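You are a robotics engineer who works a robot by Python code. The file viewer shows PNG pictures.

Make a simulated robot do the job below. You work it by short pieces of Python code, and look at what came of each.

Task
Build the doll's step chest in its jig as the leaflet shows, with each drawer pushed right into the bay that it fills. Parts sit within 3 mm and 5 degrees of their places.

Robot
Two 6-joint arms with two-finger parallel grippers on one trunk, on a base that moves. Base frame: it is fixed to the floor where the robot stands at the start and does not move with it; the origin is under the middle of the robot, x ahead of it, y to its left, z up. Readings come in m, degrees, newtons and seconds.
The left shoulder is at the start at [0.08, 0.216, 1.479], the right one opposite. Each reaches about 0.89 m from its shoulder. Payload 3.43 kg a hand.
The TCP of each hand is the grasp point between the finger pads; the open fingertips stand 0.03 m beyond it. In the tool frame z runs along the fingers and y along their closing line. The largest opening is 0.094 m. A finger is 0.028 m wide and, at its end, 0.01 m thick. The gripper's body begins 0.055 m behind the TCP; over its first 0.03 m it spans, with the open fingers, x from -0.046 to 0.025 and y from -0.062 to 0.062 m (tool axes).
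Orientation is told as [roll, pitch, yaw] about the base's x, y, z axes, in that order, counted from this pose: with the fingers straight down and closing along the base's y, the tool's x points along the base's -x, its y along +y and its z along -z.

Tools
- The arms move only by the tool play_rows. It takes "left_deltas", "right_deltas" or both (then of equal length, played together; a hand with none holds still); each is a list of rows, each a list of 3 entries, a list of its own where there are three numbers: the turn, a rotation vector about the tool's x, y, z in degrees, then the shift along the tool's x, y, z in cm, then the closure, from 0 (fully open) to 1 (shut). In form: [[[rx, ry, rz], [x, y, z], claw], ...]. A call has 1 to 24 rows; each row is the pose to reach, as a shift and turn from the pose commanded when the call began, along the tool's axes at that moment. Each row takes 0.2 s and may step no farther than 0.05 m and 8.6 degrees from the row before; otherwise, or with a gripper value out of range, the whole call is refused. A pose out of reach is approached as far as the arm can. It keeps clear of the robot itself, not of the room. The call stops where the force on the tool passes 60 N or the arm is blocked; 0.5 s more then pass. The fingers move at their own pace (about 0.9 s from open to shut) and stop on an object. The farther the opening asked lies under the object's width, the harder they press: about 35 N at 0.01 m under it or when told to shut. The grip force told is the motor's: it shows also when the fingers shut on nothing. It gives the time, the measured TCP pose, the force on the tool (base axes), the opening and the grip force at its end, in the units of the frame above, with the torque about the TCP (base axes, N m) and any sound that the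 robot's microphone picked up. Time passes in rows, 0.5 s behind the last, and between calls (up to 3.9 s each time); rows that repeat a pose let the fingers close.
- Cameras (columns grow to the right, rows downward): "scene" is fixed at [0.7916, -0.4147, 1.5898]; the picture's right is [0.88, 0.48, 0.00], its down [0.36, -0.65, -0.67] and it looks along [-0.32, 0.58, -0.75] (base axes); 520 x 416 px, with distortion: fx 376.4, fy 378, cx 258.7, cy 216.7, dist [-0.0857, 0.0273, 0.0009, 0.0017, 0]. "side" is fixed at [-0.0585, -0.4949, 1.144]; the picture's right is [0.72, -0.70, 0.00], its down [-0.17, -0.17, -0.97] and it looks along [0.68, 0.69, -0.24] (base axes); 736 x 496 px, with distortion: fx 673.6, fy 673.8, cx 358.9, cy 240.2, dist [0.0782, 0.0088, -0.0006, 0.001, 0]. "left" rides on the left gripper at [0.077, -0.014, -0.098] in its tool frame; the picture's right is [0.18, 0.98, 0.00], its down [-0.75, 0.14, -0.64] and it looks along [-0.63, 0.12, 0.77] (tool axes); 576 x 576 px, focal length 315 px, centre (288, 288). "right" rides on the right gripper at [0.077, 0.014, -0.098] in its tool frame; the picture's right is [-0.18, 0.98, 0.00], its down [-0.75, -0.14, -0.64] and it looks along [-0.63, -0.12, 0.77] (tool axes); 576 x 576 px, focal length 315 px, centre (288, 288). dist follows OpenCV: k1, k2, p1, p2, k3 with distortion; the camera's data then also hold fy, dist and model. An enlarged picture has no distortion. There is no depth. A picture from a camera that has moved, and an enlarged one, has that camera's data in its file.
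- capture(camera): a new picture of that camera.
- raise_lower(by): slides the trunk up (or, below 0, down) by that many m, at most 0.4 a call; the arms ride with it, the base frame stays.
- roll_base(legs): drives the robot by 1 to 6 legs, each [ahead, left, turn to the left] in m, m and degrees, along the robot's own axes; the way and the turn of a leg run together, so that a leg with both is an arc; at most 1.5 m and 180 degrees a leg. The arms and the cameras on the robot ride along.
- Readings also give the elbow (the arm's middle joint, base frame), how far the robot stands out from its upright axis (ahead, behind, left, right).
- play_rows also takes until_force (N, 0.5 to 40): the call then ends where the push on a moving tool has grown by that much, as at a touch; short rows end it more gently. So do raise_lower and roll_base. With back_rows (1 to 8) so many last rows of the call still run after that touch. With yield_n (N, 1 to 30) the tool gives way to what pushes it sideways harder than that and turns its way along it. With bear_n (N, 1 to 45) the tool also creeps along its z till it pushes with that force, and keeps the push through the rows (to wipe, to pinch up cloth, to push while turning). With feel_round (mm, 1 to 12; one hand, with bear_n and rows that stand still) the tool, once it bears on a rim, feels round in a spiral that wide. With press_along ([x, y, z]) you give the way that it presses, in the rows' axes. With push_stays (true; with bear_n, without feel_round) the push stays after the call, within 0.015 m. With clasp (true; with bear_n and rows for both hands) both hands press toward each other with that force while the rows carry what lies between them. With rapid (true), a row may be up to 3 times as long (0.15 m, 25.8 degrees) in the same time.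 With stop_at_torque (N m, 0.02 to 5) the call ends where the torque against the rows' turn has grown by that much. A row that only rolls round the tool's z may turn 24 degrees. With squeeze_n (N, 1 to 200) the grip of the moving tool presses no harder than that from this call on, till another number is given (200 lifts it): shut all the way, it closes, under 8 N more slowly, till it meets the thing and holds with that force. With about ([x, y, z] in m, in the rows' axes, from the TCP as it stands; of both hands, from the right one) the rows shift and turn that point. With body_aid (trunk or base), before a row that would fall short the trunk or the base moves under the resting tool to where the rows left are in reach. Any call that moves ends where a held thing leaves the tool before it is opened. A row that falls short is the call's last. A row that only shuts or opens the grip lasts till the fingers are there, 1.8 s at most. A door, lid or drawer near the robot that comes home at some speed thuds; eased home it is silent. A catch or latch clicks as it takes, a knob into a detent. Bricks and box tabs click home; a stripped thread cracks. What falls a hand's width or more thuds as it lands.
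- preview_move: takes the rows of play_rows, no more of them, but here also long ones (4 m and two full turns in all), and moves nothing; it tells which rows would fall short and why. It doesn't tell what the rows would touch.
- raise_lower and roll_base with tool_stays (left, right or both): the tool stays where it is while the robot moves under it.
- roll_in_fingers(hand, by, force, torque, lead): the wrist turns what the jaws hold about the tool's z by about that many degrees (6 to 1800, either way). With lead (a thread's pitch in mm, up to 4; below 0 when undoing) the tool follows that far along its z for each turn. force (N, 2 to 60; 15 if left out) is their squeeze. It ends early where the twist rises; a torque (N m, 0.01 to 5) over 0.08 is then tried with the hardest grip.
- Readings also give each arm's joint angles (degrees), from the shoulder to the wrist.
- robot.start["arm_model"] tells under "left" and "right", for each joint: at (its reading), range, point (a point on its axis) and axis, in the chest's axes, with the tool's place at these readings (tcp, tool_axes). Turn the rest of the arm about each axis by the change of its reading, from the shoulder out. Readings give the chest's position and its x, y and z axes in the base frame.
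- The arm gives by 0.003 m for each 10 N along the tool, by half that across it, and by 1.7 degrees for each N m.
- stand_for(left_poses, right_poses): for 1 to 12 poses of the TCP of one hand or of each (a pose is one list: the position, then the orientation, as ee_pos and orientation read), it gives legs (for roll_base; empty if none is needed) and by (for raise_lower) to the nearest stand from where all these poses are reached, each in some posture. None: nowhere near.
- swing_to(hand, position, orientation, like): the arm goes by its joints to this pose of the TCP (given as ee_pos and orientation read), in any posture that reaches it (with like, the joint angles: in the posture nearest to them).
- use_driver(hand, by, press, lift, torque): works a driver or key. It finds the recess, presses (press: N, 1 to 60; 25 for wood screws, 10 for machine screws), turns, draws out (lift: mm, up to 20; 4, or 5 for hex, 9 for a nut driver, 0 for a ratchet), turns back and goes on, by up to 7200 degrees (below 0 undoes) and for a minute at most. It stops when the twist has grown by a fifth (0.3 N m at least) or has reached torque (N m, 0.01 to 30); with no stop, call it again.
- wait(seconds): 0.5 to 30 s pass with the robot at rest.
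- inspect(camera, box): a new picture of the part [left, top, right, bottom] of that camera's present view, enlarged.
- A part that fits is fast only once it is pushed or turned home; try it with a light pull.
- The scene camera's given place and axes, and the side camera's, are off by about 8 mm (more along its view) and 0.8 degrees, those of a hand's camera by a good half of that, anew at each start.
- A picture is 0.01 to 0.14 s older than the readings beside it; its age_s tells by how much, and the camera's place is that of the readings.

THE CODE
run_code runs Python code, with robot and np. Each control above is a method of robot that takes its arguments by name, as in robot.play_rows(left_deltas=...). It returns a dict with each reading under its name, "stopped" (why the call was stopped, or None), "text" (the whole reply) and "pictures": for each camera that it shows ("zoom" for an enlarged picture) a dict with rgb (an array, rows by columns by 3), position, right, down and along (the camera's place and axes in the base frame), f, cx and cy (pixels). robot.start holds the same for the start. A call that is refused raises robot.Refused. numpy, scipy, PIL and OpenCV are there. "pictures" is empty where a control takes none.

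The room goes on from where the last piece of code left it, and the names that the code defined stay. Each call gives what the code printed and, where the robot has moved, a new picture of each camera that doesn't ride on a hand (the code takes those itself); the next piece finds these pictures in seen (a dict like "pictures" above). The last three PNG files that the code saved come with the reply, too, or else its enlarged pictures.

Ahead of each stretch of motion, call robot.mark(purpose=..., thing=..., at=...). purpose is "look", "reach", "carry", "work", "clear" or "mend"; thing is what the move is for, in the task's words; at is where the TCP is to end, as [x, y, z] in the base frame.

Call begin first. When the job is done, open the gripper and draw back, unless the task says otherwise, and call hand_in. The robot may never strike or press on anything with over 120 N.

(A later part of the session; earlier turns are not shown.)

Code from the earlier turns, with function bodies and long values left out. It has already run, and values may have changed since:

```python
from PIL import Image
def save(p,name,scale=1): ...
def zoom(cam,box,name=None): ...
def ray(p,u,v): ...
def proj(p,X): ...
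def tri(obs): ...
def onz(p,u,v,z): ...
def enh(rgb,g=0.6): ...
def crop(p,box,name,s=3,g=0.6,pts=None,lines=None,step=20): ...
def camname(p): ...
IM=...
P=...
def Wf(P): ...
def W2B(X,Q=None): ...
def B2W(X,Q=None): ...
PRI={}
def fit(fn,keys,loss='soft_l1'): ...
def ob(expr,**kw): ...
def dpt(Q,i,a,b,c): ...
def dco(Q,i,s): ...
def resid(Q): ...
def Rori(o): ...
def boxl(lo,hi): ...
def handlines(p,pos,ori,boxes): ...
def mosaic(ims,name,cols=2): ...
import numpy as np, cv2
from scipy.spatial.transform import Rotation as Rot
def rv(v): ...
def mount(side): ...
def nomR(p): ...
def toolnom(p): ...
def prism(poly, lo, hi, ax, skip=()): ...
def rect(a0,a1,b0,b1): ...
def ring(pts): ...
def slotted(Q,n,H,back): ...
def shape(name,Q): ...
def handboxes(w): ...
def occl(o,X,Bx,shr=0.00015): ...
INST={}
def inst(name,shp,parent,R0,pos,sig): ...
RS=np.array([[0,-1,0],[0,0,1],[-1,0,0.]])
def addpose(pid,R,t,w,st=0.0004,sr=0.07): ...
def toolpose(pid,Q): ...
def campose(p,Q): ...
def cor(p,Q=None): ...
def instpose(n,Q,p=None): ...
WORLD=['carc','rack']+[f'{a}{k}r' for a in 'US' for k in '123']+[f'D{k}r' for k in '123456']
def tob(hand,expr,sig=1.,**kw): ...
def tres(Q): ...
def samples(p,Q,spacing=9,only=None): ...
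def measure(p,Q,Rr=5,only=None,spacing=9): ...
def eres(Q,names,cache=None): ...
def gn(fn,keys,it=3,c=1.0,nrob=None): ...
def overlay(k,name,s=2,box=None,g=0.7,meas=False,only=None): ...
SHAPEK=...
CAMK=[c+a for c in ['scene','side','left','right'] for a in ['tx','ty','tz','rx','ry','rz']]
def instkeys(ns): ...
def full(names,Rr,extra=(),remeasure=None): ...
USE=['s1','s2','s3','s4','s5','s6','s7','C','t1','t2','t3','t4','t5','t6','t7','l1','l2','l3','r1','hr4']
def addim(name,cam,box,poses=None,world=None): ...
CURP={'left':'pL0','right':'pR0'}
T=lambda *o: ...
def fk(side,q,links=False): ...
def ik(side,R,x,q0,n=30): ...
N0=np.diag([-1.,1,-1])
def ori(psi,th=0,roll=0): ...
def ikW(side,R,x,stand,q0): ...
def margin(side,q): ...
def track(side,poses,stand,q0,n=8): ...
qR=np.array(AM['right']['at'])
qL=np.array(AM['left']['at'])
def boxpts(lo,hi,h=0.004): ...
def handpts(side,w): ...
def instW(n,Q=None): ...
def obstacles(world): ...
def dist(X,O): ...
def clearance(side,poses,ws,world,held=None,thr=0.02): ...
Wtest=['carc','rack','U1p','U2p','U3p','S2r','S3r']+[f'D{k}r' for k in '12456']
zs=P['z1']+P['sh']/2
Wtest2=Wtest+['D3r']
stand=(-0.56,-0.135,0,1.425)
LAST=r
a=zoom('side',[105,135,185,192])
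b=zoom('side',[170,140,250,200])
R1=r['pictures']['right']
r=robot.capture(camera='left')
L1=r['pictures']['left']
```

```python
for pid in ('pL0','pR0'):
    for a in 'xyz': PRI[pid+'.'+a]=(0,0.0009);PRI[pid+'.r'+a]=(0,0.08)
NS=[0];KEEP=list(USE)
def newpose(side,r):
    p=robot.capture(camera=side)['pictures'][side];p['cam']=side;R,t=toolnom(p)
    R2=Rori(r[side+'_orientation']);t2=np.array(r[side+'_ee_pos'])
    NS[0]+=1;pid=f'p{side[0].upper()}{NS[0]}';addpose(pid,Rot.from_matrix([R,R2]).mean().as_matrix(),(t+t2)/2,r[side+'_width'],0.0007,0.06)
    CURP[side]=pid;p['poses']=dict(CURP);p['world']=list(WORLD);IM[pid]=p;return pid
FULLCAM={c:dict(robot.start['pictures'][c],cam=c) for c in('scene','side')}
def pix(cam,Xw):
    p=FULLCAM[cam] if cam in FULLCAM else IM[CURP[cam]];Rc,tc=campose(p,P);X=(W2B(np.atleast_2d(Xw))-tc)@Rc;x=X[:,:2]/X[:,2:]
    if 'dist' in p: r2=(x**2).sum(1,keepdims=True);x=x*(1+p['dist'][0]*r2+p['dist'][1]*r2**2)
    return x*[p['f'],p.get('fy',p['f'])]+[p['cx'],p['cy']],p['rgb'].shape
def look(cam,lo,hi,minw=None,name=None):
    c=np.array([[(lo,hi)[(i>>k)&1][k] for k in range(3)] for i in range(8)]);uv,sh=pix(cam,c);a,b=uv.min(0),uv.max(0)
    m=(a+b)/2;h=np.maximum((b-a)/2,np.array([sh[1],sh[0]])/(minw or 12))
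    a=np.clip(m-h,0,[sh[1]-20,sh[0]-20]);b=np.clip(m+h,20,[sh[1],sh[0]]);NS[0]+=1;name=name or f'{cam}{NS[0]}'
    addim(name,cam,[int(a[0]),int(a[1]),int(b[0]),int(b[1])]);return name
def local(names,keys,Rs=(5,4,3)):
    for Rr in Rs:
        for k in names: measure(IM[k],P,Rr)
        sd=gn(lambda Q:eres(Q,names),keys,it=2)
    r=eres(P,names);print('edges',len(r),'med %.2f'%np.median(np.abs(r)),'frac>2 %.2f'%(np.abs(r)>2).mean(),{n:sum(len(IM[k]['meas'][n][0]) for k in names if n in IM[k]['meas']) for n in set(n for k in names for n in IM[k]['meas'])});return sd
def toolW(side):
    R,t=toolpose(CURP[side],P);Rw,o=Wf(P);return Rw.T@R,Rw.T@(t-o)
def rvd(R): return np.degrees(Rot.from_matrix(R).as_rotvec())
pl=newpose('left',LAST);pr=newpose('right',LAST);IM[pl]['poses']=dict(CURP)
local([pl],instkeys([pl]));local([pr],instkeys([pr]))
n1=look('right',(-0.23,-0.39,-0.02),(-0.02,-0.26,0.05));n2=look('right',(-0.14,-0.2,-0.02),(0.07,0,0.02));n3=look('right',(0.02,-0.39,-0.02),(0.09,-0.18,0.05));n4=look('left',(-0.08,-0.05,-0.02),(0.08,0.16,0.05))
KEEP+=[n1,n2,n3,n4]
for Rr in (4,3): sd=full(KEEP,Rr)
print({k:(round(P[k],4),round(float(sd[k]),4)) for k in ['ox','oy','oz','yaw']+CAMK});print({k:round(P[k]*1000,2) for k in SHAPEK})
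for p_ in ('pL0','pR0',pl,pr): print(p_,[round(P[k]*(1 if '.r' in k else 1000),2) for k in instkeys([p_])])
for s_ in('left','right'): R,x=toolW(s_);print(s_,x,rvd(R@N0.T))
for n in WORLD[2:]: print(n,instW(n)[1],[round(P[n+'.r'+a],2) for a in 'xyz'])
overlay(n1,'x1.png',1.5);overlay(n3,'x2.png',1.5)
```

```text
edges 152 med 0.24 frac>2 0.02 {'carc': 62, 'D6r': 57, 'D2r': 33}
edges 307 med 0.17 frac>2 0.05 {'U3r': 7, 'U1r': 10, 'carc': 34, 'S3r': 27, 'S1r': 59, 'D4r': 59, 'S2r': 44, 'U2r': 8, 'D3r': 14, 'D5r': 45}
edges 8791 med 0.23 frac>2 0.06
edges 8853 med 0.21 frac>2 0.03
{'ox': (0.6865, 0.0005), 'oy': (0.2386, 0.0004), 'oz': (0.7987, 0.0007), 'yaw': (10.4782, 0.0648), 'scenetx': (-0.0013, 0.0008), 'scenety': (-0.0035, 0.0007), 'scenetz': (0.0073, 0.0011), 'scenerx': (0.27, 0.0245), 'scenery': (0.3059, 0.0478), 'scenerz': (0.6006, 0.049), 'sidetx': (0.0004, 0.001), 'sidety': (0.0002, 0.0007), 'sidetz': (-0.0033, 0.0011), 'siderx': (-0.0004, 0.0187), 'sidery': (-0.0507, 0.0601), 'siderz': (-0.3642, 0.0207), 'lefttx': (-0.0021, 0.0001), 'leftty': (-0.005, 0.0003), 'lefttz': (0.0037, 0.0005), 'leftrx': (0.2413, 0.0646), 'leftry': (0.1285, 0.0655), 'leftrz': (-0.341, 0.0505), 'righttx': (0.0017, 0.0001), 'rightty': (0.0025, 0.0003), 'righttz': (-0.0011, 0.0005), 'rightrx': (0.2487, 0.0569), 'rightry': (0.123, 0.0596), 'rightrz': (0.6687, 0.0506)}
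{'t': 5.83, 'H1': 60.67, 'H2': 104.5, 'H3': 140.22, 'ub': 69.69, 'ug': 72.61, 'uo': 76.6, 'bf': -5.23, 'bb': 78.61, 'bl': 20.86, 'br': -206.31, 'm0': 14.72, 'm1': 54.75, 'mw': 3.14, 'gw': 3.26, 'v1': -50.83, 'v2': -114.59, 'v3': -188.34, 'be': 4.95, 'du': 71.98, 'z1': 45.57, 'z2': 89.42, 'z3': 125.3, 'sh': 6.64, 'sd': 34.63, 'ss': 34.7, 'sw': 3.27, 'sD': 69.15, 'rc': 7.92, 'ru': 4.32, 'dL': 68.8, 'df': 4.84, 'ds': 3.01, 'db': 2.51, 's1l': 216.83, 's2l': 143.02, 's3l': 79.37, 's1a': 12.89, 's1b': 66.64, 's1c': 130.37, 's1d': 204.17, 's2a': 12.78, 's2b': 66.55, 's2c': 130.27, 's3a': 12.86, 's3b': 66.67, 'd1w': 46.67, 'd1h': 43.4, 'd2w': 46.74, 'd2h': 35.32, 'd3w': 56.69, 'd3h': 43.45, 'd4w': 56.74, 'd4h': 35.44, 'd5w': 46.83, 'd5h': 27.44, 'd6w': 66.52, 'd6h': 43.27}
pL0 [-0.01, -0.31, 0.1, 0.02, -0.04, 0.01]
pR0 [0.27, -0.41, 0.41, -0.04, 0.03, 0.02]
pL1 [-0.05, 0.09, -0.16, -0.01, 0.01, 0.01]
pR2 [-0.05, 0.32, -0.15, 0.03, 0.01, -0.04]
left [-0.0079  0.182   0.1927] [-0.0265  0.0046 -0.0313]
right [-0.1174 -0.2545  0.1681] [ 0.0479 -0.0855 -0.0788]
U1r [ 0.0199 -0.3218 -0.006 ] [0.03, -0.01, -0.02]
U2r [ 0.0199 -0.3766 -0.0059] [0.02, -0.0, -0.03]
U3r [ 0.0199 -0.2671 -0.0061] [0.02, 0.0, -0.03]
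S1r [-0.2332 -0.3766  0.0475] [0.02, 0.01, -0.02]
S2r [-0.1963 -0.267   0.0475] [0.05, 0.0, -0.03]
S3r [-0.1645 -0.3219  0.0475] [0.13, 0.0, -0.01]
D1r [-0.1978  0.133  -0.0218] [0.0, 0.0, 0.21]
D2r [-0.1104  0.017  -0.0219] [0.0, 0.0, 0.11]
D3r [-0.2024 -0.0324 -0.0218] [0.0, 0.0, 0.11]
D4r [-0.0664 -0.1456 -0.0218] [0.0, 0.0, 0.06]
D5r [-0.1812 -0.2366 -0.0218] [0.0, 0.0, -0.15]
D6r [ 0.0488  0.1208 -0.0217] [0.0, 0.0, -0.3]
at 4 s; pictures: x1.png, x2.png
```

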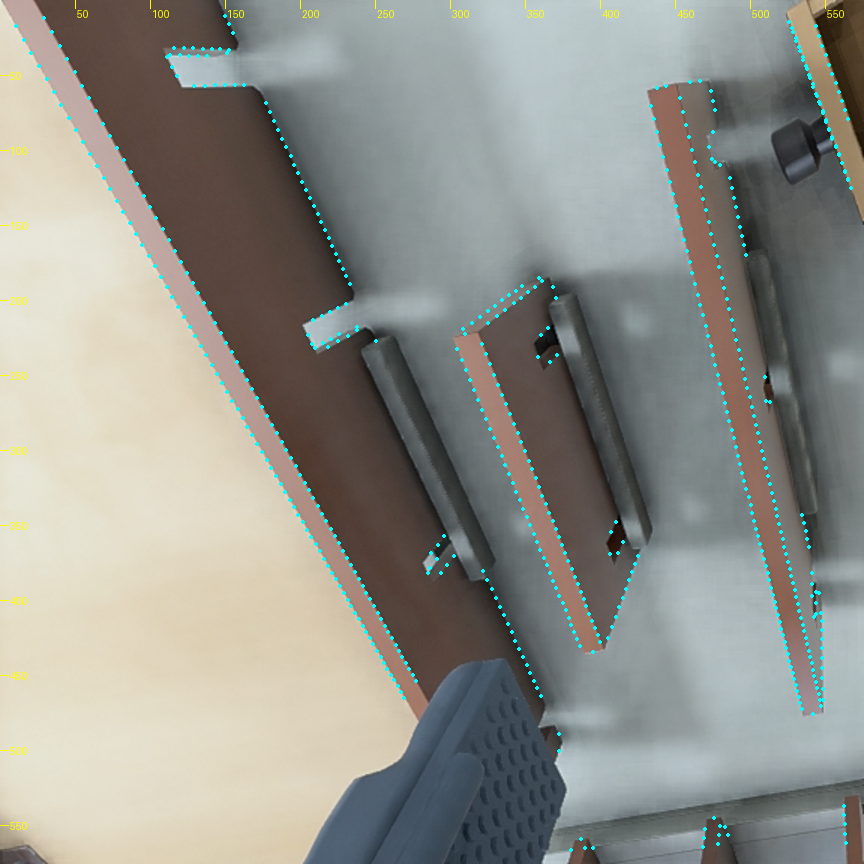

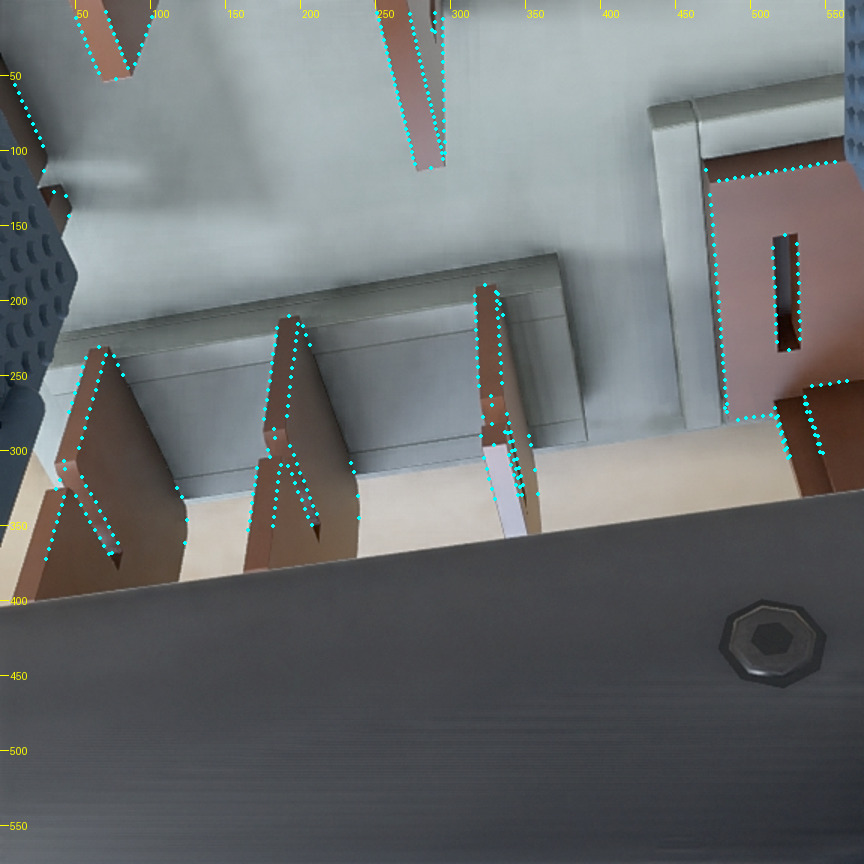

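```python
CMD={s_:toolpose(CURP[s_],P) for s_ in('left','right')};GRIP={'left':0.094,'right':0.094}
def cmdW(side):
    Rw,o=Wf(P);R,t=CMD[side];return Rw.T@R,Rw.T@(t-o)
def mix(a,b,s):
    return (Rot.from_rotvec(Rot.from_matrix(b[0]@a[0].T).as_rotvec()*s).as_matrix()@a[0],np.array(a[1])*(1-s)+np.array(b[1])*s,a[2]*(1-s)+b[2]*s)
def plan(side,vias,v=0.036,w=7.0,ramp=(3,4),blend=0.4,start=None,nmin=2):
    V=[start or (*cmdW(side),GRIP[side])]+[(R,np.array(x,float),g) for R,x,g in vias]
    cost=lambda a,b:max(np.hypot(np.linalg.norm(a[1]-b[1])/v,0.6*np.linalg.norm(rvd(a[0]@b[0].T))/w),np.linalg.norm(rvd(a[0]@b[0].T))/w,1e-6)
    D=[V[0]];bl=np.broadcast_to(blend,max(1,len(V)-2))
    for i in range(1,len(V)):
        if i<len(V)-1:
            c0,c1=cost(V[i-1],V[i]),cost(V[i],V[i+1]);r=bl[i-1]*min(c0,c1)
            a,b=mix(V[i],V[i-1],r/c0),mix(V[i],V[i+1],r/c1);p0=D[-1]
            D+=[mix(p0,a,s) for s in np.linspace(0,1,11)[1:]]+[mix(mix(a,V[i],s),mix(V[i],b,s),s) for s in np.linspace(0,1,13)[1:]]
        else: p0=D[-1];D+=[mix(p0,V[i],s) for s in np.linspace(0,1,11)[1:]]
    S=np.r_[0,np.cumsum([cost(a,b) for a,b in zip(D[:-1],D[1:])])];n=nmin
    while True:
        tt=(np.arange(n*20)+.5)/20;vel=np.ones(len(tt))
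        if ramp[0]: vel*=np.sin(np.pi/2*np.clip(tt/ramp[0],0,1))
        if ramp[1]: vel*=np.sin(np.pi/2*np.clip((n-tt)/ramp[1],0,1))**1.3
        cs=np.cumsum(vel)/20
        if cs[-1]>=S[-1]: break
        n+=1
    out=[]
    for s in cs[19::20]/cs[-1]*S[-1]:
        j=min(np.searchsorted(S,s),len(S)-1);j=max(j,1);out.append(mix(D[j-1],D[j],float(np.clip((s-S[j-1])/(S[j]-S[j-1]),0,1))))
    return out
def torows(side,path):
    Rw,o=Wf(P);Rc,xc=CMD[side]
    return [[[round(float(a),4) for a in rvd(Rc.T@Rw@R)],[round(float(a),4) for a in 100*Rc.T@(Rw@x+o-xc)],float(np.clip(1-g/0.094,0,1))] for R,x,g in path]
def standnow():
    c=np.array(LAST['chest position']);x=B2W(c);h=np.degrees(np.arctan2(LAST['chest axes'][0][1],LAST['chest axes'][0][0]))-P['yaw'];return (x[0],x[1],h,c[2])
def check(side,path,held=None,world=None,q0=None,stand=None,pv=True):
    q=np.array(q0 if q0 is not None else LAST[side+'_joint angles']);st=stand or standnow();mm=999;em=0;dq=0
    for R,x,g in path:
        q2,e=ikW(side,R,x,st,q);dq=max(dq,np.abs(q2-q).max());q=q2;mm=min(mm,margin(side,q));em=max(em,e)
    print('rows',len(path),'q_end',q.round(0),'margin %.1f err %.4f maxdq %.0f'%(mm,em,dq))
    print('clear',clearance(side,[p[:2] for p in path],[max(p[2],0.006) for p in path],world or WORLD,held,0.012))
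    if pv and len(path)<=24: print('preview:',robot.preview_move(**{side+'_deltas':torows(side,path)})['text'])
    return q
def brief(r,sides):
    for s_ in sides:
        Rw,o=Wf(P);print(s_,'t',r['clock'],'W',B2W(r[s_+'_ee_pos']).round(4),'F(W)',(np.array(r[s_+'_ft_force'])@Rw).round(1),'M',(np.array(r[s_+'_moment'])@Rw).round(2),'w',r[s_+'_width'],'grip',r[s_+'_finger_force'],'q',r[s_+'_joint angles'],'chest z',r['chest position'][2])
    ex=[l for l in r['text'].split('\n') if not l.startswith(('left_','right_','clock','trunk travel','robot x','stands out','chest '))]
    if ex or r['stopped']: print('STOP',r['stopped'],'|',ex)
def go(paths,**kw):
    global LAST
    n=max(len(p) for p in paths.values());paths={s_:list(p)+[p[-1]]*(n-len(p)) for s_,p in paths.items()};k=-(-n//24);step=-(-n//k)
    for i in range(0,n,step):
        r=robot.play_rows(**{s_+'_deltas':torows(s_,p[i:i+step]) for s_,p in paths.items()},**kw);LAST=r;Rw,o=Wf(P)
        for s_,p in paths.items():
            R,x,g=p[i:i+step][-1];GRIP[s_]=g
            CMD[s_]=(Rw@R,Rw@x+o) if not r['stopped'] else (Rori(r[s_+'_orientation']),np.array(r[s_+'_ee_pos']))
        brief(r,paths)
        if r['stopped']: break
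    return r
def mark(purpose,thing,x): robot.mark(purpose=purpose,thing=thing,at=[round(float(v),4) for v in W2B(x)])
def upgrasp(k):
    R,t=instW(f'U{k}r');return t+[0.036,0,P['H%d'%(4-k)]+0.007]
g=upgrasp(1)
path=plan('right',[(ori(0),(-0.035,-0.31,0.182),0.05),(ori(0),g+[-0.012,0,0.036],0.03),(ori(0),g,0.03)])
check('right',path)
```

```text
rows 9 q_end [ -3.  31.   0.  67.   0. -98.   3.] margin 0.0 err 0.0014 maxdq 9
clear {('fing', 'U1r'): (12.0, 8)}
preview: every row is in reach
at 4 s; pictures: scene, side
```

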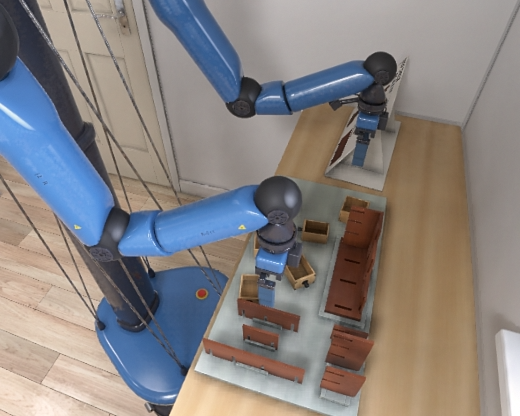

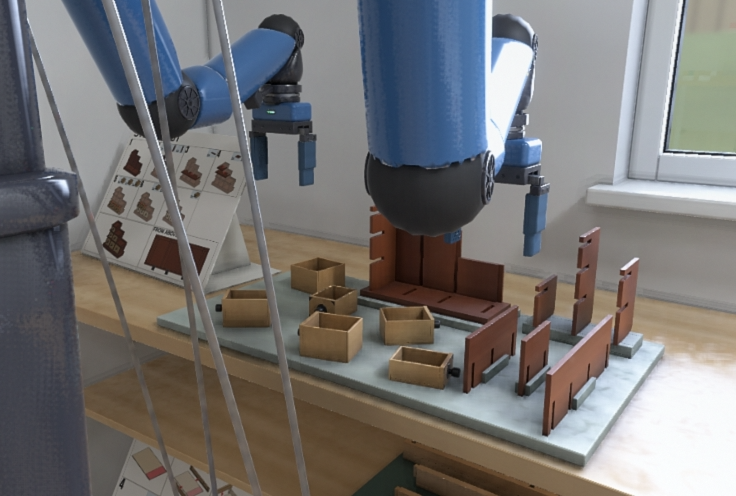

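```python
path=plan('right',[(ori(0),(-0.035,-0.31,0.178),0.05),(ori(0),g+[-0.012,0,0.034],0.03),(ori(0),g,0.03)],v=0.03)
mark('reach','tall upright',g);r=go({'right':path})
def locate(side,regions=(),extra=(),show=True):
    pid=newpose(side,LAST);ks=instkeys([pid])+list(extra);local([pid],instkeys([pid]) if not extra else ks,(5,3))
    names=[look(c,lo,hi) for c,lo,hi in regions]
    if names: local([pid]+names,ks)
    R,x=toolW(side);Rc,xc=cmdW(side)
    print('tool',x.round(4),'minus cmd mm',((x-xc)*1000).round(2),'deg',rvd(R@Rc.T).round(2),'| vision-reading',[round(P[k]*(1 if '.r' in k else 1000),2) for k in instkeys([pid])])
    return pid,names
pid,nm=locate('right',[('right',(0.0,-0.39,-0.01),(0.06,-0.26,0.135)),('right',(-0.01,-0.21,-0.01),(0.07,-0.1,0.06))])
overlay(pid,'x1.png',1.5);overlay(nm[0],'x2.png',1.5)
```

```text
right t 6.6 W [ 0.0573 -0.3219  0.1393] F(W) [-0.3  0.2  0.3] M [ 0.02 -0.01  0.04] w 0.0301 grip 0.0 q [-2.9, 31.3, 0.0, 66.8, 0.2, -98.2, 2.8] chest z 1.4255
STOP None | ["right joints allow a turn about the tool's z of: [170.0, -170.0]"]
edges 336 med 0.26 frac>2 0.04 {'U3r': 43, 'U1r': 81, 'carc': 74, 'S1r': 92, 'U2r': 46}
edges 963 med 0.31 frac>2 0.03 {'U3r': 103, 'U1r': 196, 'carc': 327, 'S1r': 217, 'U2r': 120}
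tool [ 0.0562 -0.3219  0.1398] minus cmd mm [ 0.25 -0.12 -1.36] deg [0.21 0.06 0.04] | vision-reading [-1.44, -0.43, 0.34, 0.01, -0.03, 0.02]
at 7 s; pictures: scene, side, x1.png, x2.png
```

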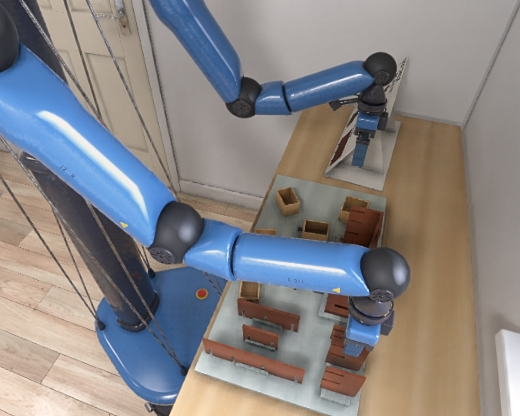

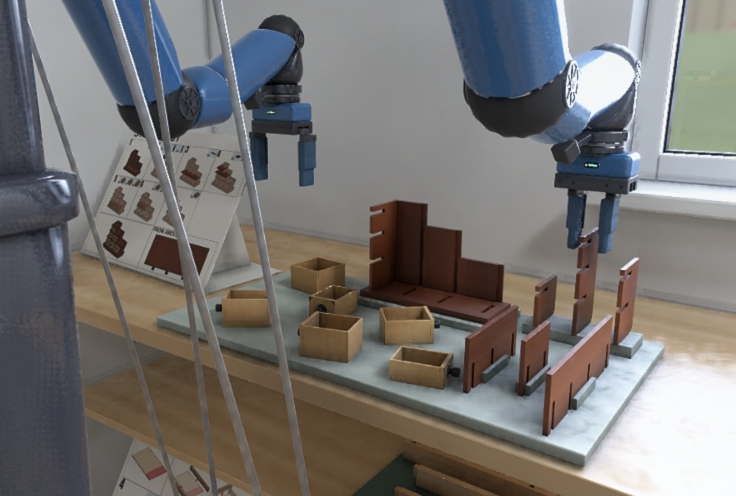

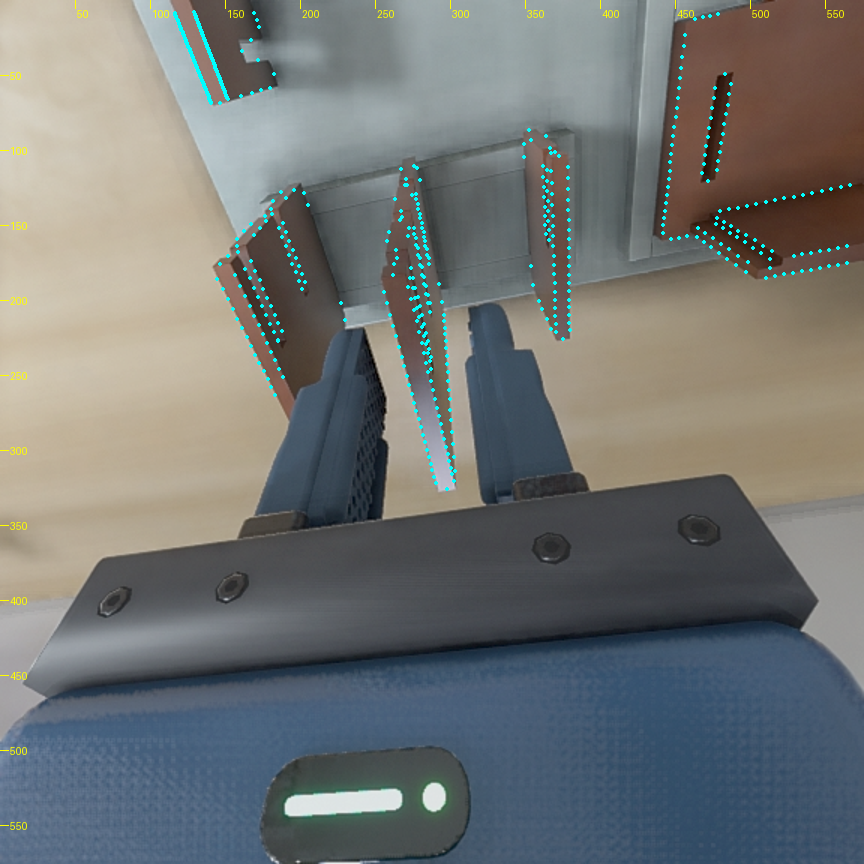

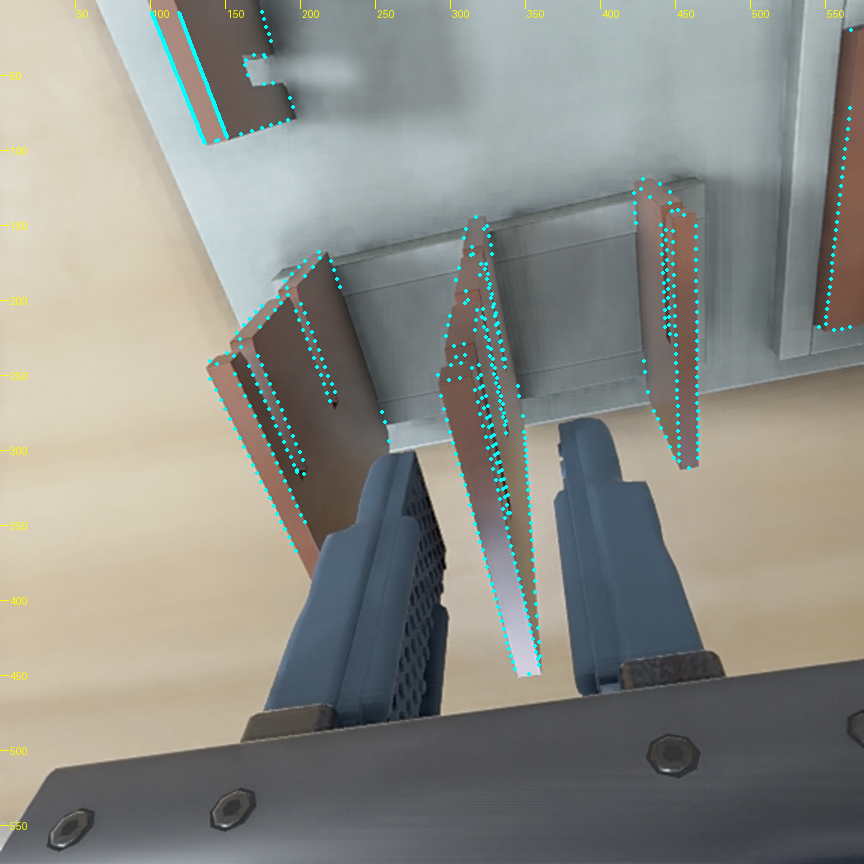

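```python
def rebase(side):
    # take the camera-measured pose as the commanded one, so later rows remove the steady offset
    CMD[side]=toolpose(CURP[side],P)
def hold(name,side):
    R,t=instW(name+'r');Rt,xt=toolW(side);inst(name+'h',name,side,Rt.T@R,Rt.T@(t-xt),[.001,.001,.001,1,1,1])
    WORLD.remove(name+'r');WORLD.append(name+'h')
def heldpts(n):
    R,t=instW(n);return np.concatenate([boxpts(a,b,0.005) for a,b in shape(INST[n]['shape'],P)[1]])@R.T+t
def toolfor(n,R,t):
    Rh,th=instW(n);Rt=R@Rh.T;return Rt,np.array(t)-Rt@th
rebase('right');R,x=toolW('right');x=np.array([x[0],instW('U1r')[1][1],x[2]])
r=go({'right':[(ori(0),x,0.0)]*5})
POSE_=CURP['right'];hold('U1','right')
Rh=ori(0).T;inst('U1h','U1','right',Rh,Rh@(instW('U1r')[1]-x),[.001,.001,.001,1,1,1])
Rt,xt=toolfor('U1h',np.eye(3),(-0.006,P['v1'],0.02))
path=plan('right',[(ori(0),x+[0,0,0.083],0),(ori(0),(0.02,-0.225,x[2]+0.083),0),(Rt,xt+[-0.004,0,0.02],0),(Rt,xt,0)],v=0.028,blend=[0.25,0.4,0.4],ramp=(4,4))
check('right',path,held=heldpts('U1h'),pv=False);print(np.array([p[1] for p in path]))
```

```text
right t 7.6 W [ 0.0569 -0.3218  0.1394] F(W) [0.9 0.4 0.7] M [ 0.02 -0.09 -0.02] w 0.0055 grip 34.4 q [-3.0, 31.1, 0.0, 67.2, -0.2, -98.1, 2.9] chest z 1.4255
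STOP None | ["right joints allow a turn about the tool's z of: [170.0, -170.0]"]
rows 17 q_end [-30.  43.   0.  51.   0. -94.  30.] margin 1.2 err 0.0000 maxdq 6
clear {('held', 'rack'): (-7.1, 0), ('held', 'carc'): (3.7, 16), ('held', 'mat'): (9.0, 0), ('held', 'U3r'): (11.4, 5)}
[[ 0.0562 -0.3218  0.1451]
 [ 0.0562 -0.3218  0.1599]
 [ 0.0562 -0.3218  0.1821]
 [ 0.056  -0.3213  0.2083]
 [ 0.0491 -0.3029  0.2228]
 [ 0.0397 -0.2777  0.2228]
 [ 0.0306 -0.2524  0.2227]
 [ 0.0243 -0.2264  0.2209]
 [ 0.0215 -0.1999  0.2172]
 [ 0.0218 -0.1735  0.2119]
 [ 0.0228 -0.1473  0.2063]
 [ 0.0237 -0.121   0.2008]
 [ 0.0247 -0.0947  0.1952]
 [ 0.0256 -0.0693  0.1898]
 [ 0.0271 -0.0513  0.1814]
 [ 0.0296 -0.0508  0.1692]
 [ 0.0302 -0.0508  0.1659]]
at 8 s; pictures: scene, side
```

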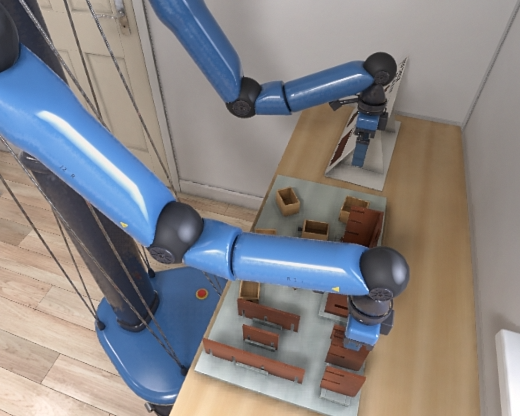

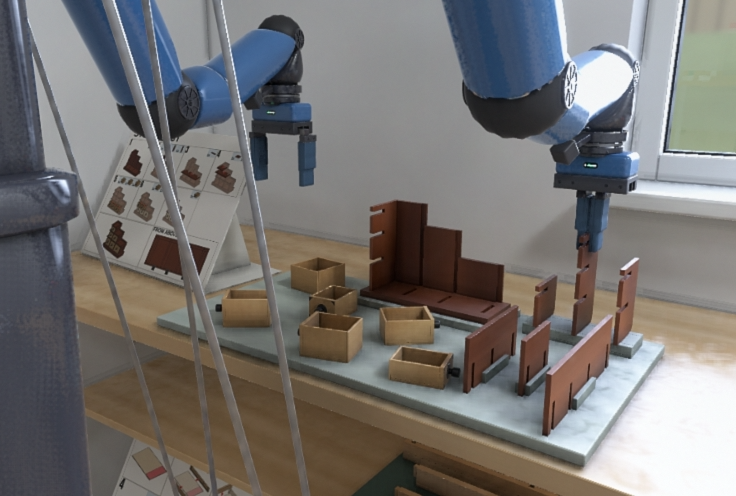

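```python
mark('carry','tall upright',toolfor('U1h',np.eye(3),(0,P['v1'],0))[1])
r=go({'right':path})
pid=newpose('right',LAST)
a=look('side',(-0.01,-0.07,-0.005),(0.075,-0.03,0.03));b=look('right',(-0.01,-0.09,0),(0.075,-0.01,0.06));c=look('scene',(-0.01,-0.07,-0.005),(0.075,-0.03,0.05))
crop(IM[a],(0,0,736,499),'x1.png',1.5,step=50);crop(IM[b],(0,0,576,576),'x2.png',1.5,step=50);crop(IM[c],(0,0,520,417),'x3.png',2,step=50)
```

```text
right t 11.5 W [ 0.0306 -0.0522  0.166 ] F(W) [ 0.4 -0.5 -0.1] M [ 0.02 -0.02  0.01] w 0.0055 grip 34.7 q [-30.4, 42.9, 0.0, 51.0, -0.3, -93.9, 30.3] chest z 1.4255
STOP None | ["right joints allow a turn about the tool's z of: [140.0, -200.0]"]
at 11 s; pictures: scene, side, x1.png, x2.png, x3.png
```

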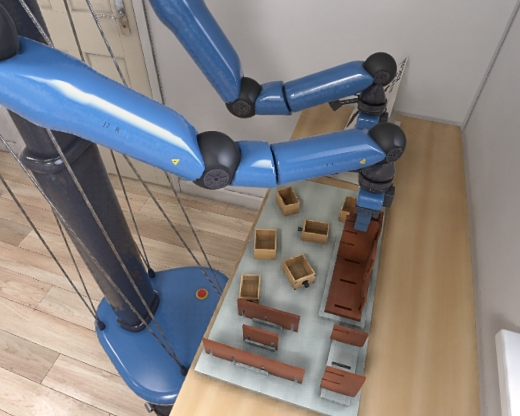

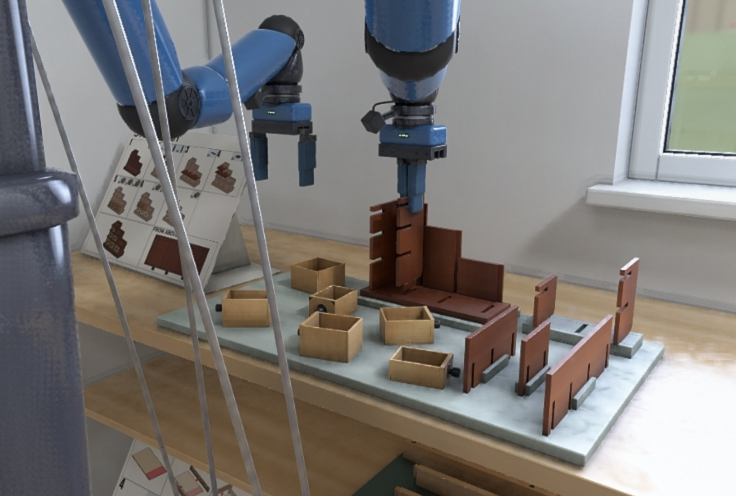

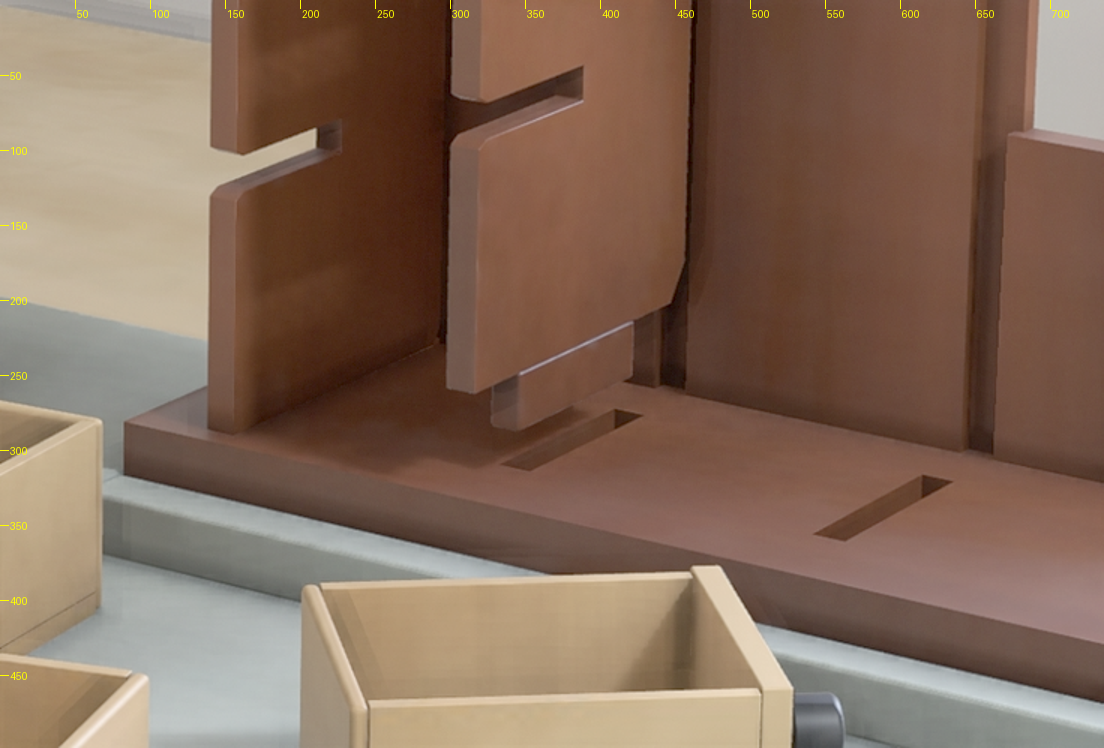

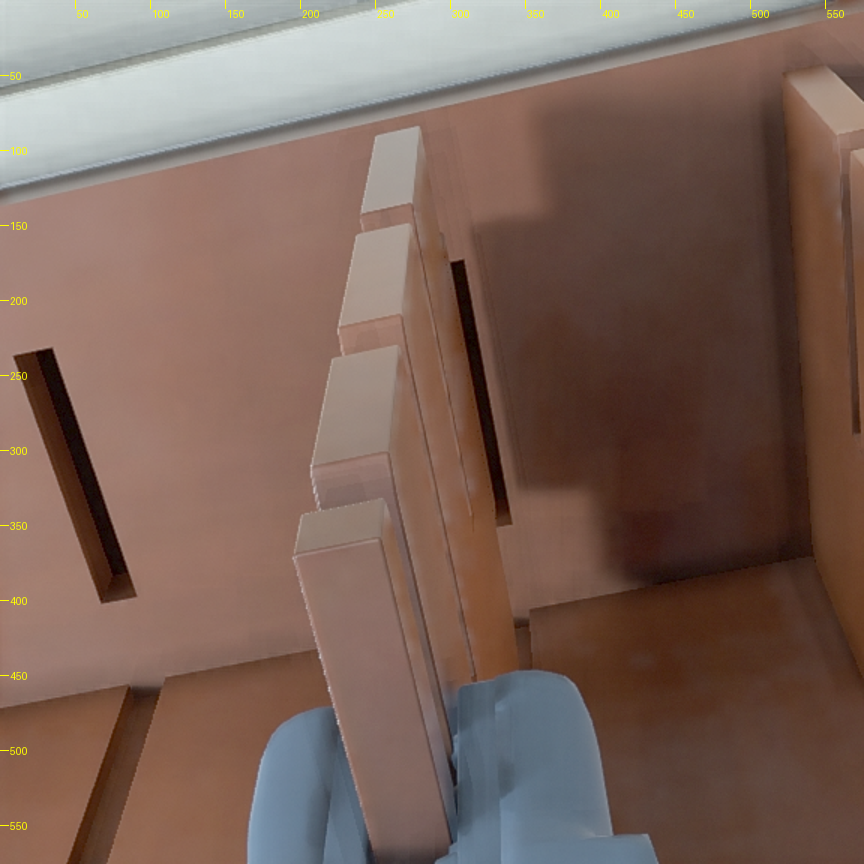

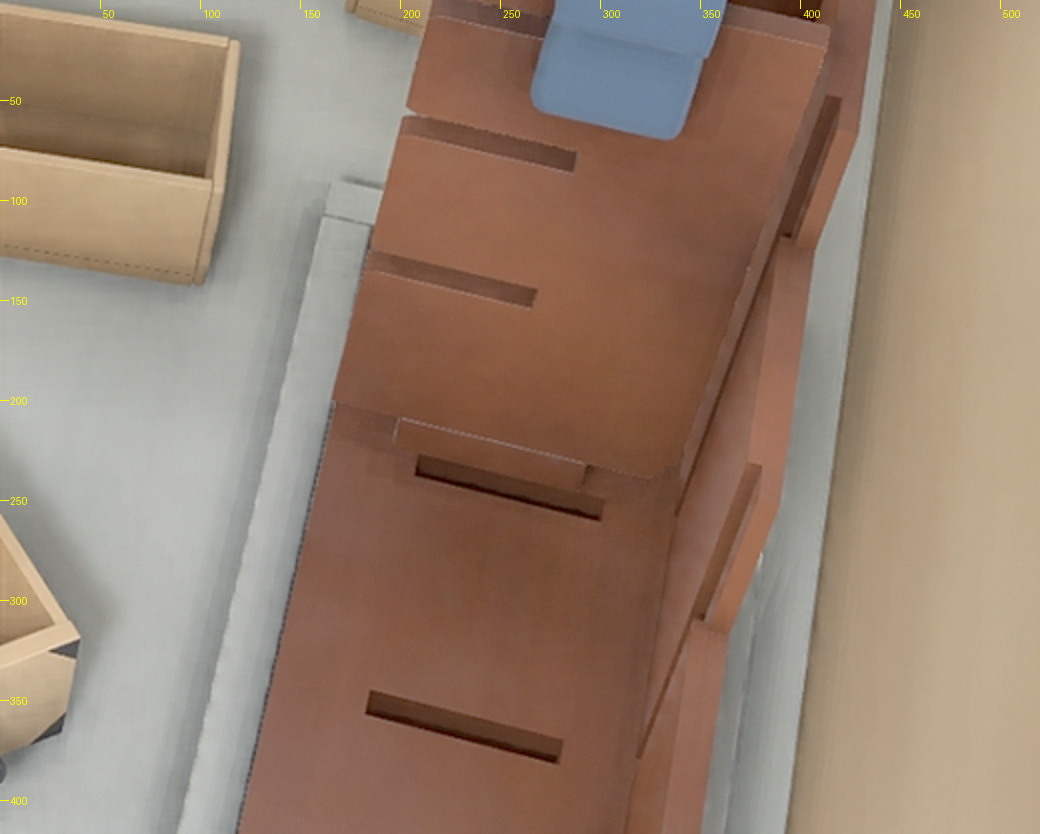

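```python
d=look('side',(-0.01,-0.07,0.08),(0.075,-0.03,0.16));e=look('right',(-0.02,-0.2,0),(0.075,0.02,0.16))
def heldW(n):
    Rt,xt=toolW(INST[n]['parent']);R,t=instW(n);return Rt@R,Rt@t+xt
def report(n,pts,goal=None):
    R,t=heldW(n) if INST[n]['parent']!='W' else instW(n);print(n,'origin',t.round(5),'rot',rvd(R).round(2))
    for p_ in pts: print('   ',p_,'-> off mm',(((R@np.array(p_)+t)-np.array(p_)-(goal if goal is not None else 0))*1000).round(2))
    s_=INST[n]['parent']
    if s_!='W':
        R,x=toolW(s_);Rc,xc=cmdW(s_);print('   tool',x.round(4),'minus cmd mm',((x-xc)*1000).round(2),'deg',rvd(R@Rc.T).round(2),'| in hand',[round((P[k]-PRI[k][0])*(1 if '.r' in k else 1000),2) for k in instkeys([n])])
ks=instkeys([pid,'U1h'])
local([pid,a,c,d],ks);sd=local([pid,a,b,c,d,e],ks+['t0','t1','tl'],(5,3,3));print([P[k] for k in('t0','t1','tl')])
gl=np.array([0,P['v1'],0]);report('U1h',[(0.015,0,-0.012),(0.055,0,-0.012),(0.072,0,0.01),(0.072,0,0.12)],gl)
overlay(a,'x1.png',3,(150,100,480,350));overlay(b,'x2.png',1.5)
```

```text
edges 1906 med 0.28 frac>2 0.04 {'U1h': 421, 'U3r': 36, 'carc': 1072, 'D4r': 170, 'D6r': 76, 'D3r': 30, 'D2r': 101}
edges 2799 med 0.33 frac>2 0.04 {'U1h': 723, 'U3r': 79, 'carc': 1562, 'D4r': 205, 'D6r': 91, 'D3r': 30, 'D2r': 109}
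[0.015148186703833081, 0.05459393940562312, 0.010861755101102058]
U1h origin [-0.0064 -0.0521  0.0202] rot [-0.19 -0.01 -0.28]
    (0.015, 0, -0.012) -> off mm [-6.39 -1.38 20.22]
    (0.055, 0, -0.012) -> off mm [-6.39 -1.58 20.23]
    (0.072, 0, 0.01) -> off mm [-6.4  -1.59 20.23]
    (0.072, 0, 0.12) -> off mm [-6.41 -1.22 20.23]
   tool [ 0.0301 -0.0516  0.1658] minus cmd mm [-0.18 -0.73 -0.08] deg [-0.26 -0.05  0.03] | in hand [0.33, 0.14, -0.33, -0.06, 0.04, 0.31]
at 11 s; pictures: x1.png, x2.png
```

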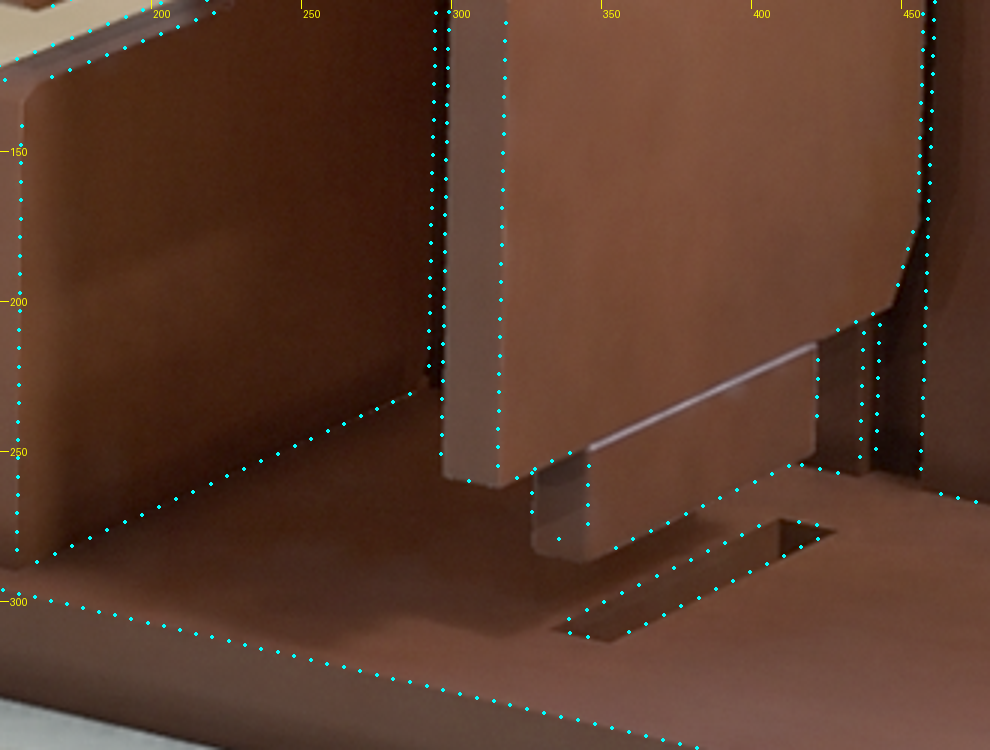

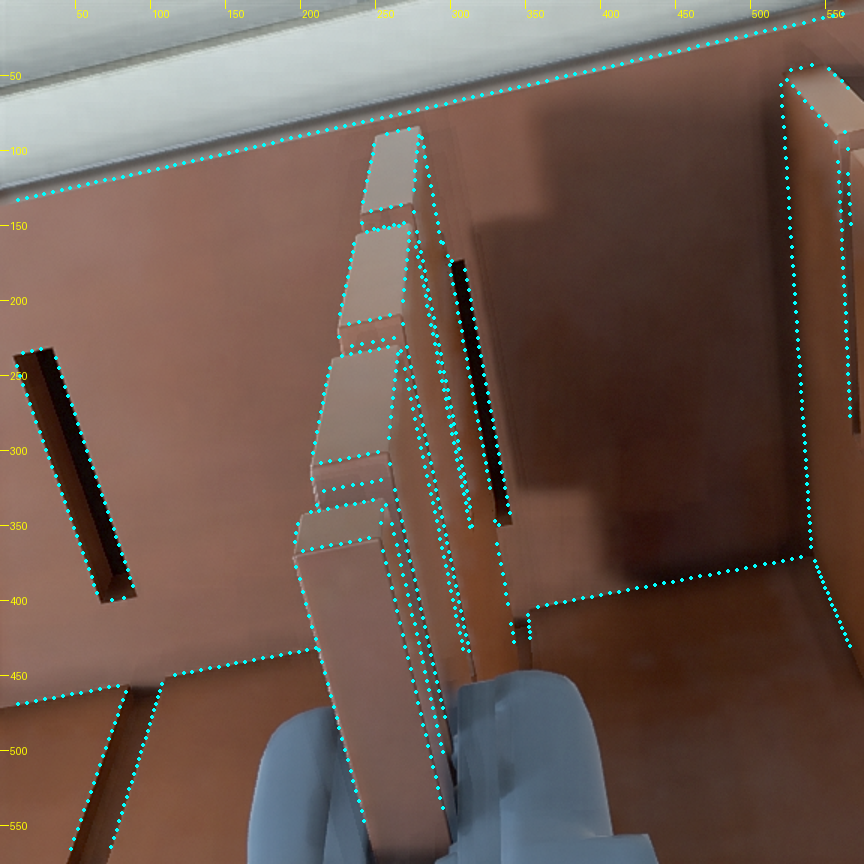

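```python
KEEP+=nm+[a,b,c,d,e]
for Rr in (3,3): sd=full(KEEP,Rr,extra=['t0','t1','tl'])
print({k:(round(P[k],4),round(float(sd[k]),4)) for k in ['ox','oy','oz','yaw']+CAMK});print({k:round(P[k]*1000,2) for k in SHAPEK[:28]+['t0','t1','tl']})
gl=np.array([0,P['v1'],0]);report('U1h',[(0.015,0,-0.012),(0.055,0,-0.012),(0.072,0,0.01),(0.072,0,0.12)],gl)
sv=dict(P)
for names in ([b,e],[a,c,d]):
    local(names,instkeys([pid,'U1h']),(2,2));report('U1h',[(0.015,0,-0.012),(0.055,0,-0.012),(0.072,0,0.12)],gl);P.update(sv)
```

```text
edges 11863 med 0.23 frac>2 0.03
edges 11828 med 0.22 frac>2 0.03
{'ox': (0.6868, 0.0004), 'oy': (0.2388, 0.0003), 'oz': (0.7984, 0.0006), 'yaw': (10.478, 0.057), 'scenetx': (-0.0008, 0.0007), 'scenety': (-0.0033, 0.0006), 'scenetz': (0.007, 0.0009), 'scenerx': (0.2694, 0.0218), 'scenery': (0.2862, 0.0422), 'scenerz': (0.5876, 0.0438), 'sidetx': (0.001, 0.001), 'sidety': (0.0003, 0.0006), 'sidetz': (-0.0033, 0.001), 'siderx': (-0.0002, 0.0168), 'sidery': (-0.0817, 0.0542), 'siderz': (-0.3657, 0.018), 'lefttx': (-0.0021, 0.0001), 'leftty': (-0.005, 0.0003), 'lefttz': (0.0038, 0.0004), 'leftrx': (0.2324, 0.0628), 'leftry': (0.1487, 0.0626), 'leftrz': (-0.3568, 0.0488), 'righttx': (0.0016, 0.0001), 'rightty': (0.0025, 0.0003), 'righttz': (-0.001, 0.0004), 'rightrx': (0.2705, 0.0411), 'rightry': (0.172, 0.0488), 'rightrz': (0.642, 0.0456)}
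{'t': 5.82, 'H1': 60.71, 'H2': 104.55, 'H3': 140.32, 'ub': 69.69, 'ug': 72.63, 'uo': 76.63, 'bf': -5.14, 'bb': 78.61, 'bl': 20.87, 'br': -206.38, 'm0': 14.72, 'm1': 54.89, 'mw': 3.15, 'gw': 3.26, 'v1': -50.82, 'v2': -114.63, 'v3': -188.41, 'be': 4.94, 'du': 72.18, 'z1': 45.66, 'z2': 89.51, 'z3': 125.36, 'sh': 6.6, 'sd': 34.68, 'ss': 34.74, 'sw': 3.28, 'sD': 69.22, 't0': 15.17, 't1': 54.67, 'tl': 10.83}
U1h origin [-0.0065 -0.0522  0.0202] rot [-0.2   0.02 -0.18]
    (0.015, 0, -0.012) -> off mm [-6.45 -1.43 20.2 ]
    (0.055, 0, -0.012) -> off mm [-6.45 -1.56 20.18]
    (0.072, 0, 0.01) -> off mm [-6.44 -1.53 20.18]
    (0.072, 0, 0.12) -> off mm [-6.41 -1.15 20.18]
   tool [ 0.03   -0.0516  0.1659] minus cmd mm [ 0.12 -0.64 -0.19] deg [-0.28 -0.06 -0.01] | in hand [0.38, 0.16, -0.17, -0.08, 0.08, 0.17]
edges 839 med 0.22 frac>2 0.01 {'U1h': 262, 'U3r': 45, 'carc': 477, 'D4r': 28, 'D6r': 19, 'D2r': 8}
U1h origin [-0.0067 -0.0522  0.0206] rot [-0.24 -0.01  0.04]
    (0.015, 0, -0.012) -> off mm [-6.67 -1.37 20.57]
    (0.055, 0, -0.012) -> off mm [-6.67 -1.34 20.58]
    (0.072, 0, 0.12) -> off mm [-6.69 -0.77 20.58]
   tool [ 0.0299 -0.0516  0.1659] minus cmd mm [-0.03 -0.57 -0.19] deg [-0.29 -0.09 -0.  ] | in hand [0.55, 0.15, -0.56, -0.05, 0.09, -0.04]
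edges 1436 med 0.18 frac>2 0.01 {'U1h': 350, 'carc': 862, 'D4r': 123, 'D6r': 4, 'D3r': 16, 'D2r': 81}
U1h origin [-0.0064 -0.0522  0.0202] rot [-0.24  0.03 -0.18]
    (0.015, 0, -0.012) -> off mm [-6.45 -1.51 20.21]
    (0.055, 0, -0.012) -> off mm [-6.45 -1.64 20.19]
    (0.072, 0, 0.12) -> off mm [-6.37 -1.14 20.18]
   tool [ 0.0297 -0.0517  0.1659] minus cmd mm [-0.26 -0.73 -0.22] deg [-0.3  -0.11 -0.05] | in hand [0.13, 0.22, -0.25, -0.06, 0.14, 0.13]
at 11 s; pictures: none, as the robot has not moved
```

```python
P['U1h.rz']=PRI['U1h.rz'][0]+0.05;P['U1h.y']+=0.00003
report('U1h',[(0.015,0,-0.012),(0.055,0,-0.012),(0.072,0,0.12)],gl)
rebase('right')
def at(n,t,R=np.eye(3),g=0.): return (*toolfor(n,R,t),g)
v=P['v1']
path=[at('U1h',x) for x in [(-0.006,v-0.0006,0.0185),(-0.0052,v,0.016),(-0.0044,v,0.0143),(-0.0036,v,0.0135),(-0.0028,v,0.0132),(-0.002,v,0.013),(-0.0012,v,0.013),(-0.0005,v,0.013),(-0.0001,v,0.013)]]
r=go({'right':path},until_force=2.0)
def upcheck(k,zb):
    n=f'U{k}h';v=P[f'v{k}'];H=P['H%d'%(4-k)];pid=newpose('right',LAST)
    names=[look('side',(-0.01,v-0.02,-0.005),(0.075,v+0.02,0.03)),look('right',(-0.01,v-0.04,0),(0.075,v+0.04,0.06)),look('scene',(-0.01,v-0.02,-0.005),(0.075,v+0.02,0.05)),look('right',(-0.02,v-0.1,0),(0.075,v+0.07,H+zb))]
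    if k<3: names.append(look('side',(-0.01,v-0.02,H-0.05),(0.075,v+0.02,H+0.02)))
    ks=instkeys([pid,n]);local([pid],instkeys([pid]),(4,));local([pid]+names,ks,(5,3,2))
    report(n,[(0.015,0,-0.011),(0.055,0,-0.011),(0.072,0,H-0.02)],np.array([0,v,0]));return names
nn=upcheck(1,0.013);crop(IM[nn[0]],(100,50,560,380),'x1.png',2,step=50);crop(IM[nn[1]],(0,0,576,576),'x2.png',1.5,step=50)
```

```text
U1h origin [-0.0065 -0.0521  0.0202] rot [-0.2   0.02 -0.06]
    (0.015, 0, -0.012) -> off mm [-6.45 -1.37 20.2 ]
    (0.055, 0, -0.012) -> off mm [-6.45 -1.41 20.18]
    (0.072, 0, 0.12) -> off mm [-6.41 -0.97 20.18]
   tool [ 0.03   -0.0516  0.1659] minus cmd mm [ 0.12 -0.64 -0.19] deg [-0.28 -0.06 -0.01] | in hand [0.38, 0.19, -0.17, -0.08, 0.08, 0.05]
right t 13.8 W [ 0.0348 -0.049   0.1574] F(W) [-1.  -0.5  0.4] M [0.05 0.16 0.  ] w 0.0055 grip 35.4 q [-30.2, 44.6, 0.0, 46.3, -0.1, -91.2, 30.1] chest z 1.4256
STOP stopped in row 9 (right hand): the force on the tool changed by as much as was asked; the commanded pose now lies on the row's line, as far along as the tool got | ["right joints allow a turn about the tool's z of: [140.0, -200.0]", "stopped in row 9 (right hand): the force on the tool changed by as much as was asked; the commanded pose now lies on the row's line, as far along as the tool got"]
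edges 325 med 0.40 frac>2 0.10 {'U1h': 45, 'U3r': 23, 'carc': 176, 'D4r': 21, 'D6r': 59, 'D2r': 1}
edges 2086 med 0.52 frac>2 0.05 {'U1h': 638, 'U3r': 45, 'carc': 1050, 'D4r': 169, 'D6r': 75, 'D3r': 16, 'D2r': 93}
U1h origin [-0.0025 -0.0506  0.0126] rot [-0.12  0.32 -0.18]
    (0.015, 0, -0.011) -> off mm [-2.54  0.11 12.56]
    (0.055, 0, -0.011) -> off mm [-2.54 -0.02 12.33]
    (0.072, 0, 0.12031811932596702) -> off mm [-1.8   0.21 12.24]
   tool [ 0.0347 -0.0502  0.1584] minus cmd mm [-0.16 -1.23  1.01] deg [-0.01  0.   -0.01] | in hand [0.41, 0.14, 0.04, -0.09, 0.12, 0.2]
at 14 s; pictures: scene, side, x1.png, x2.png
```

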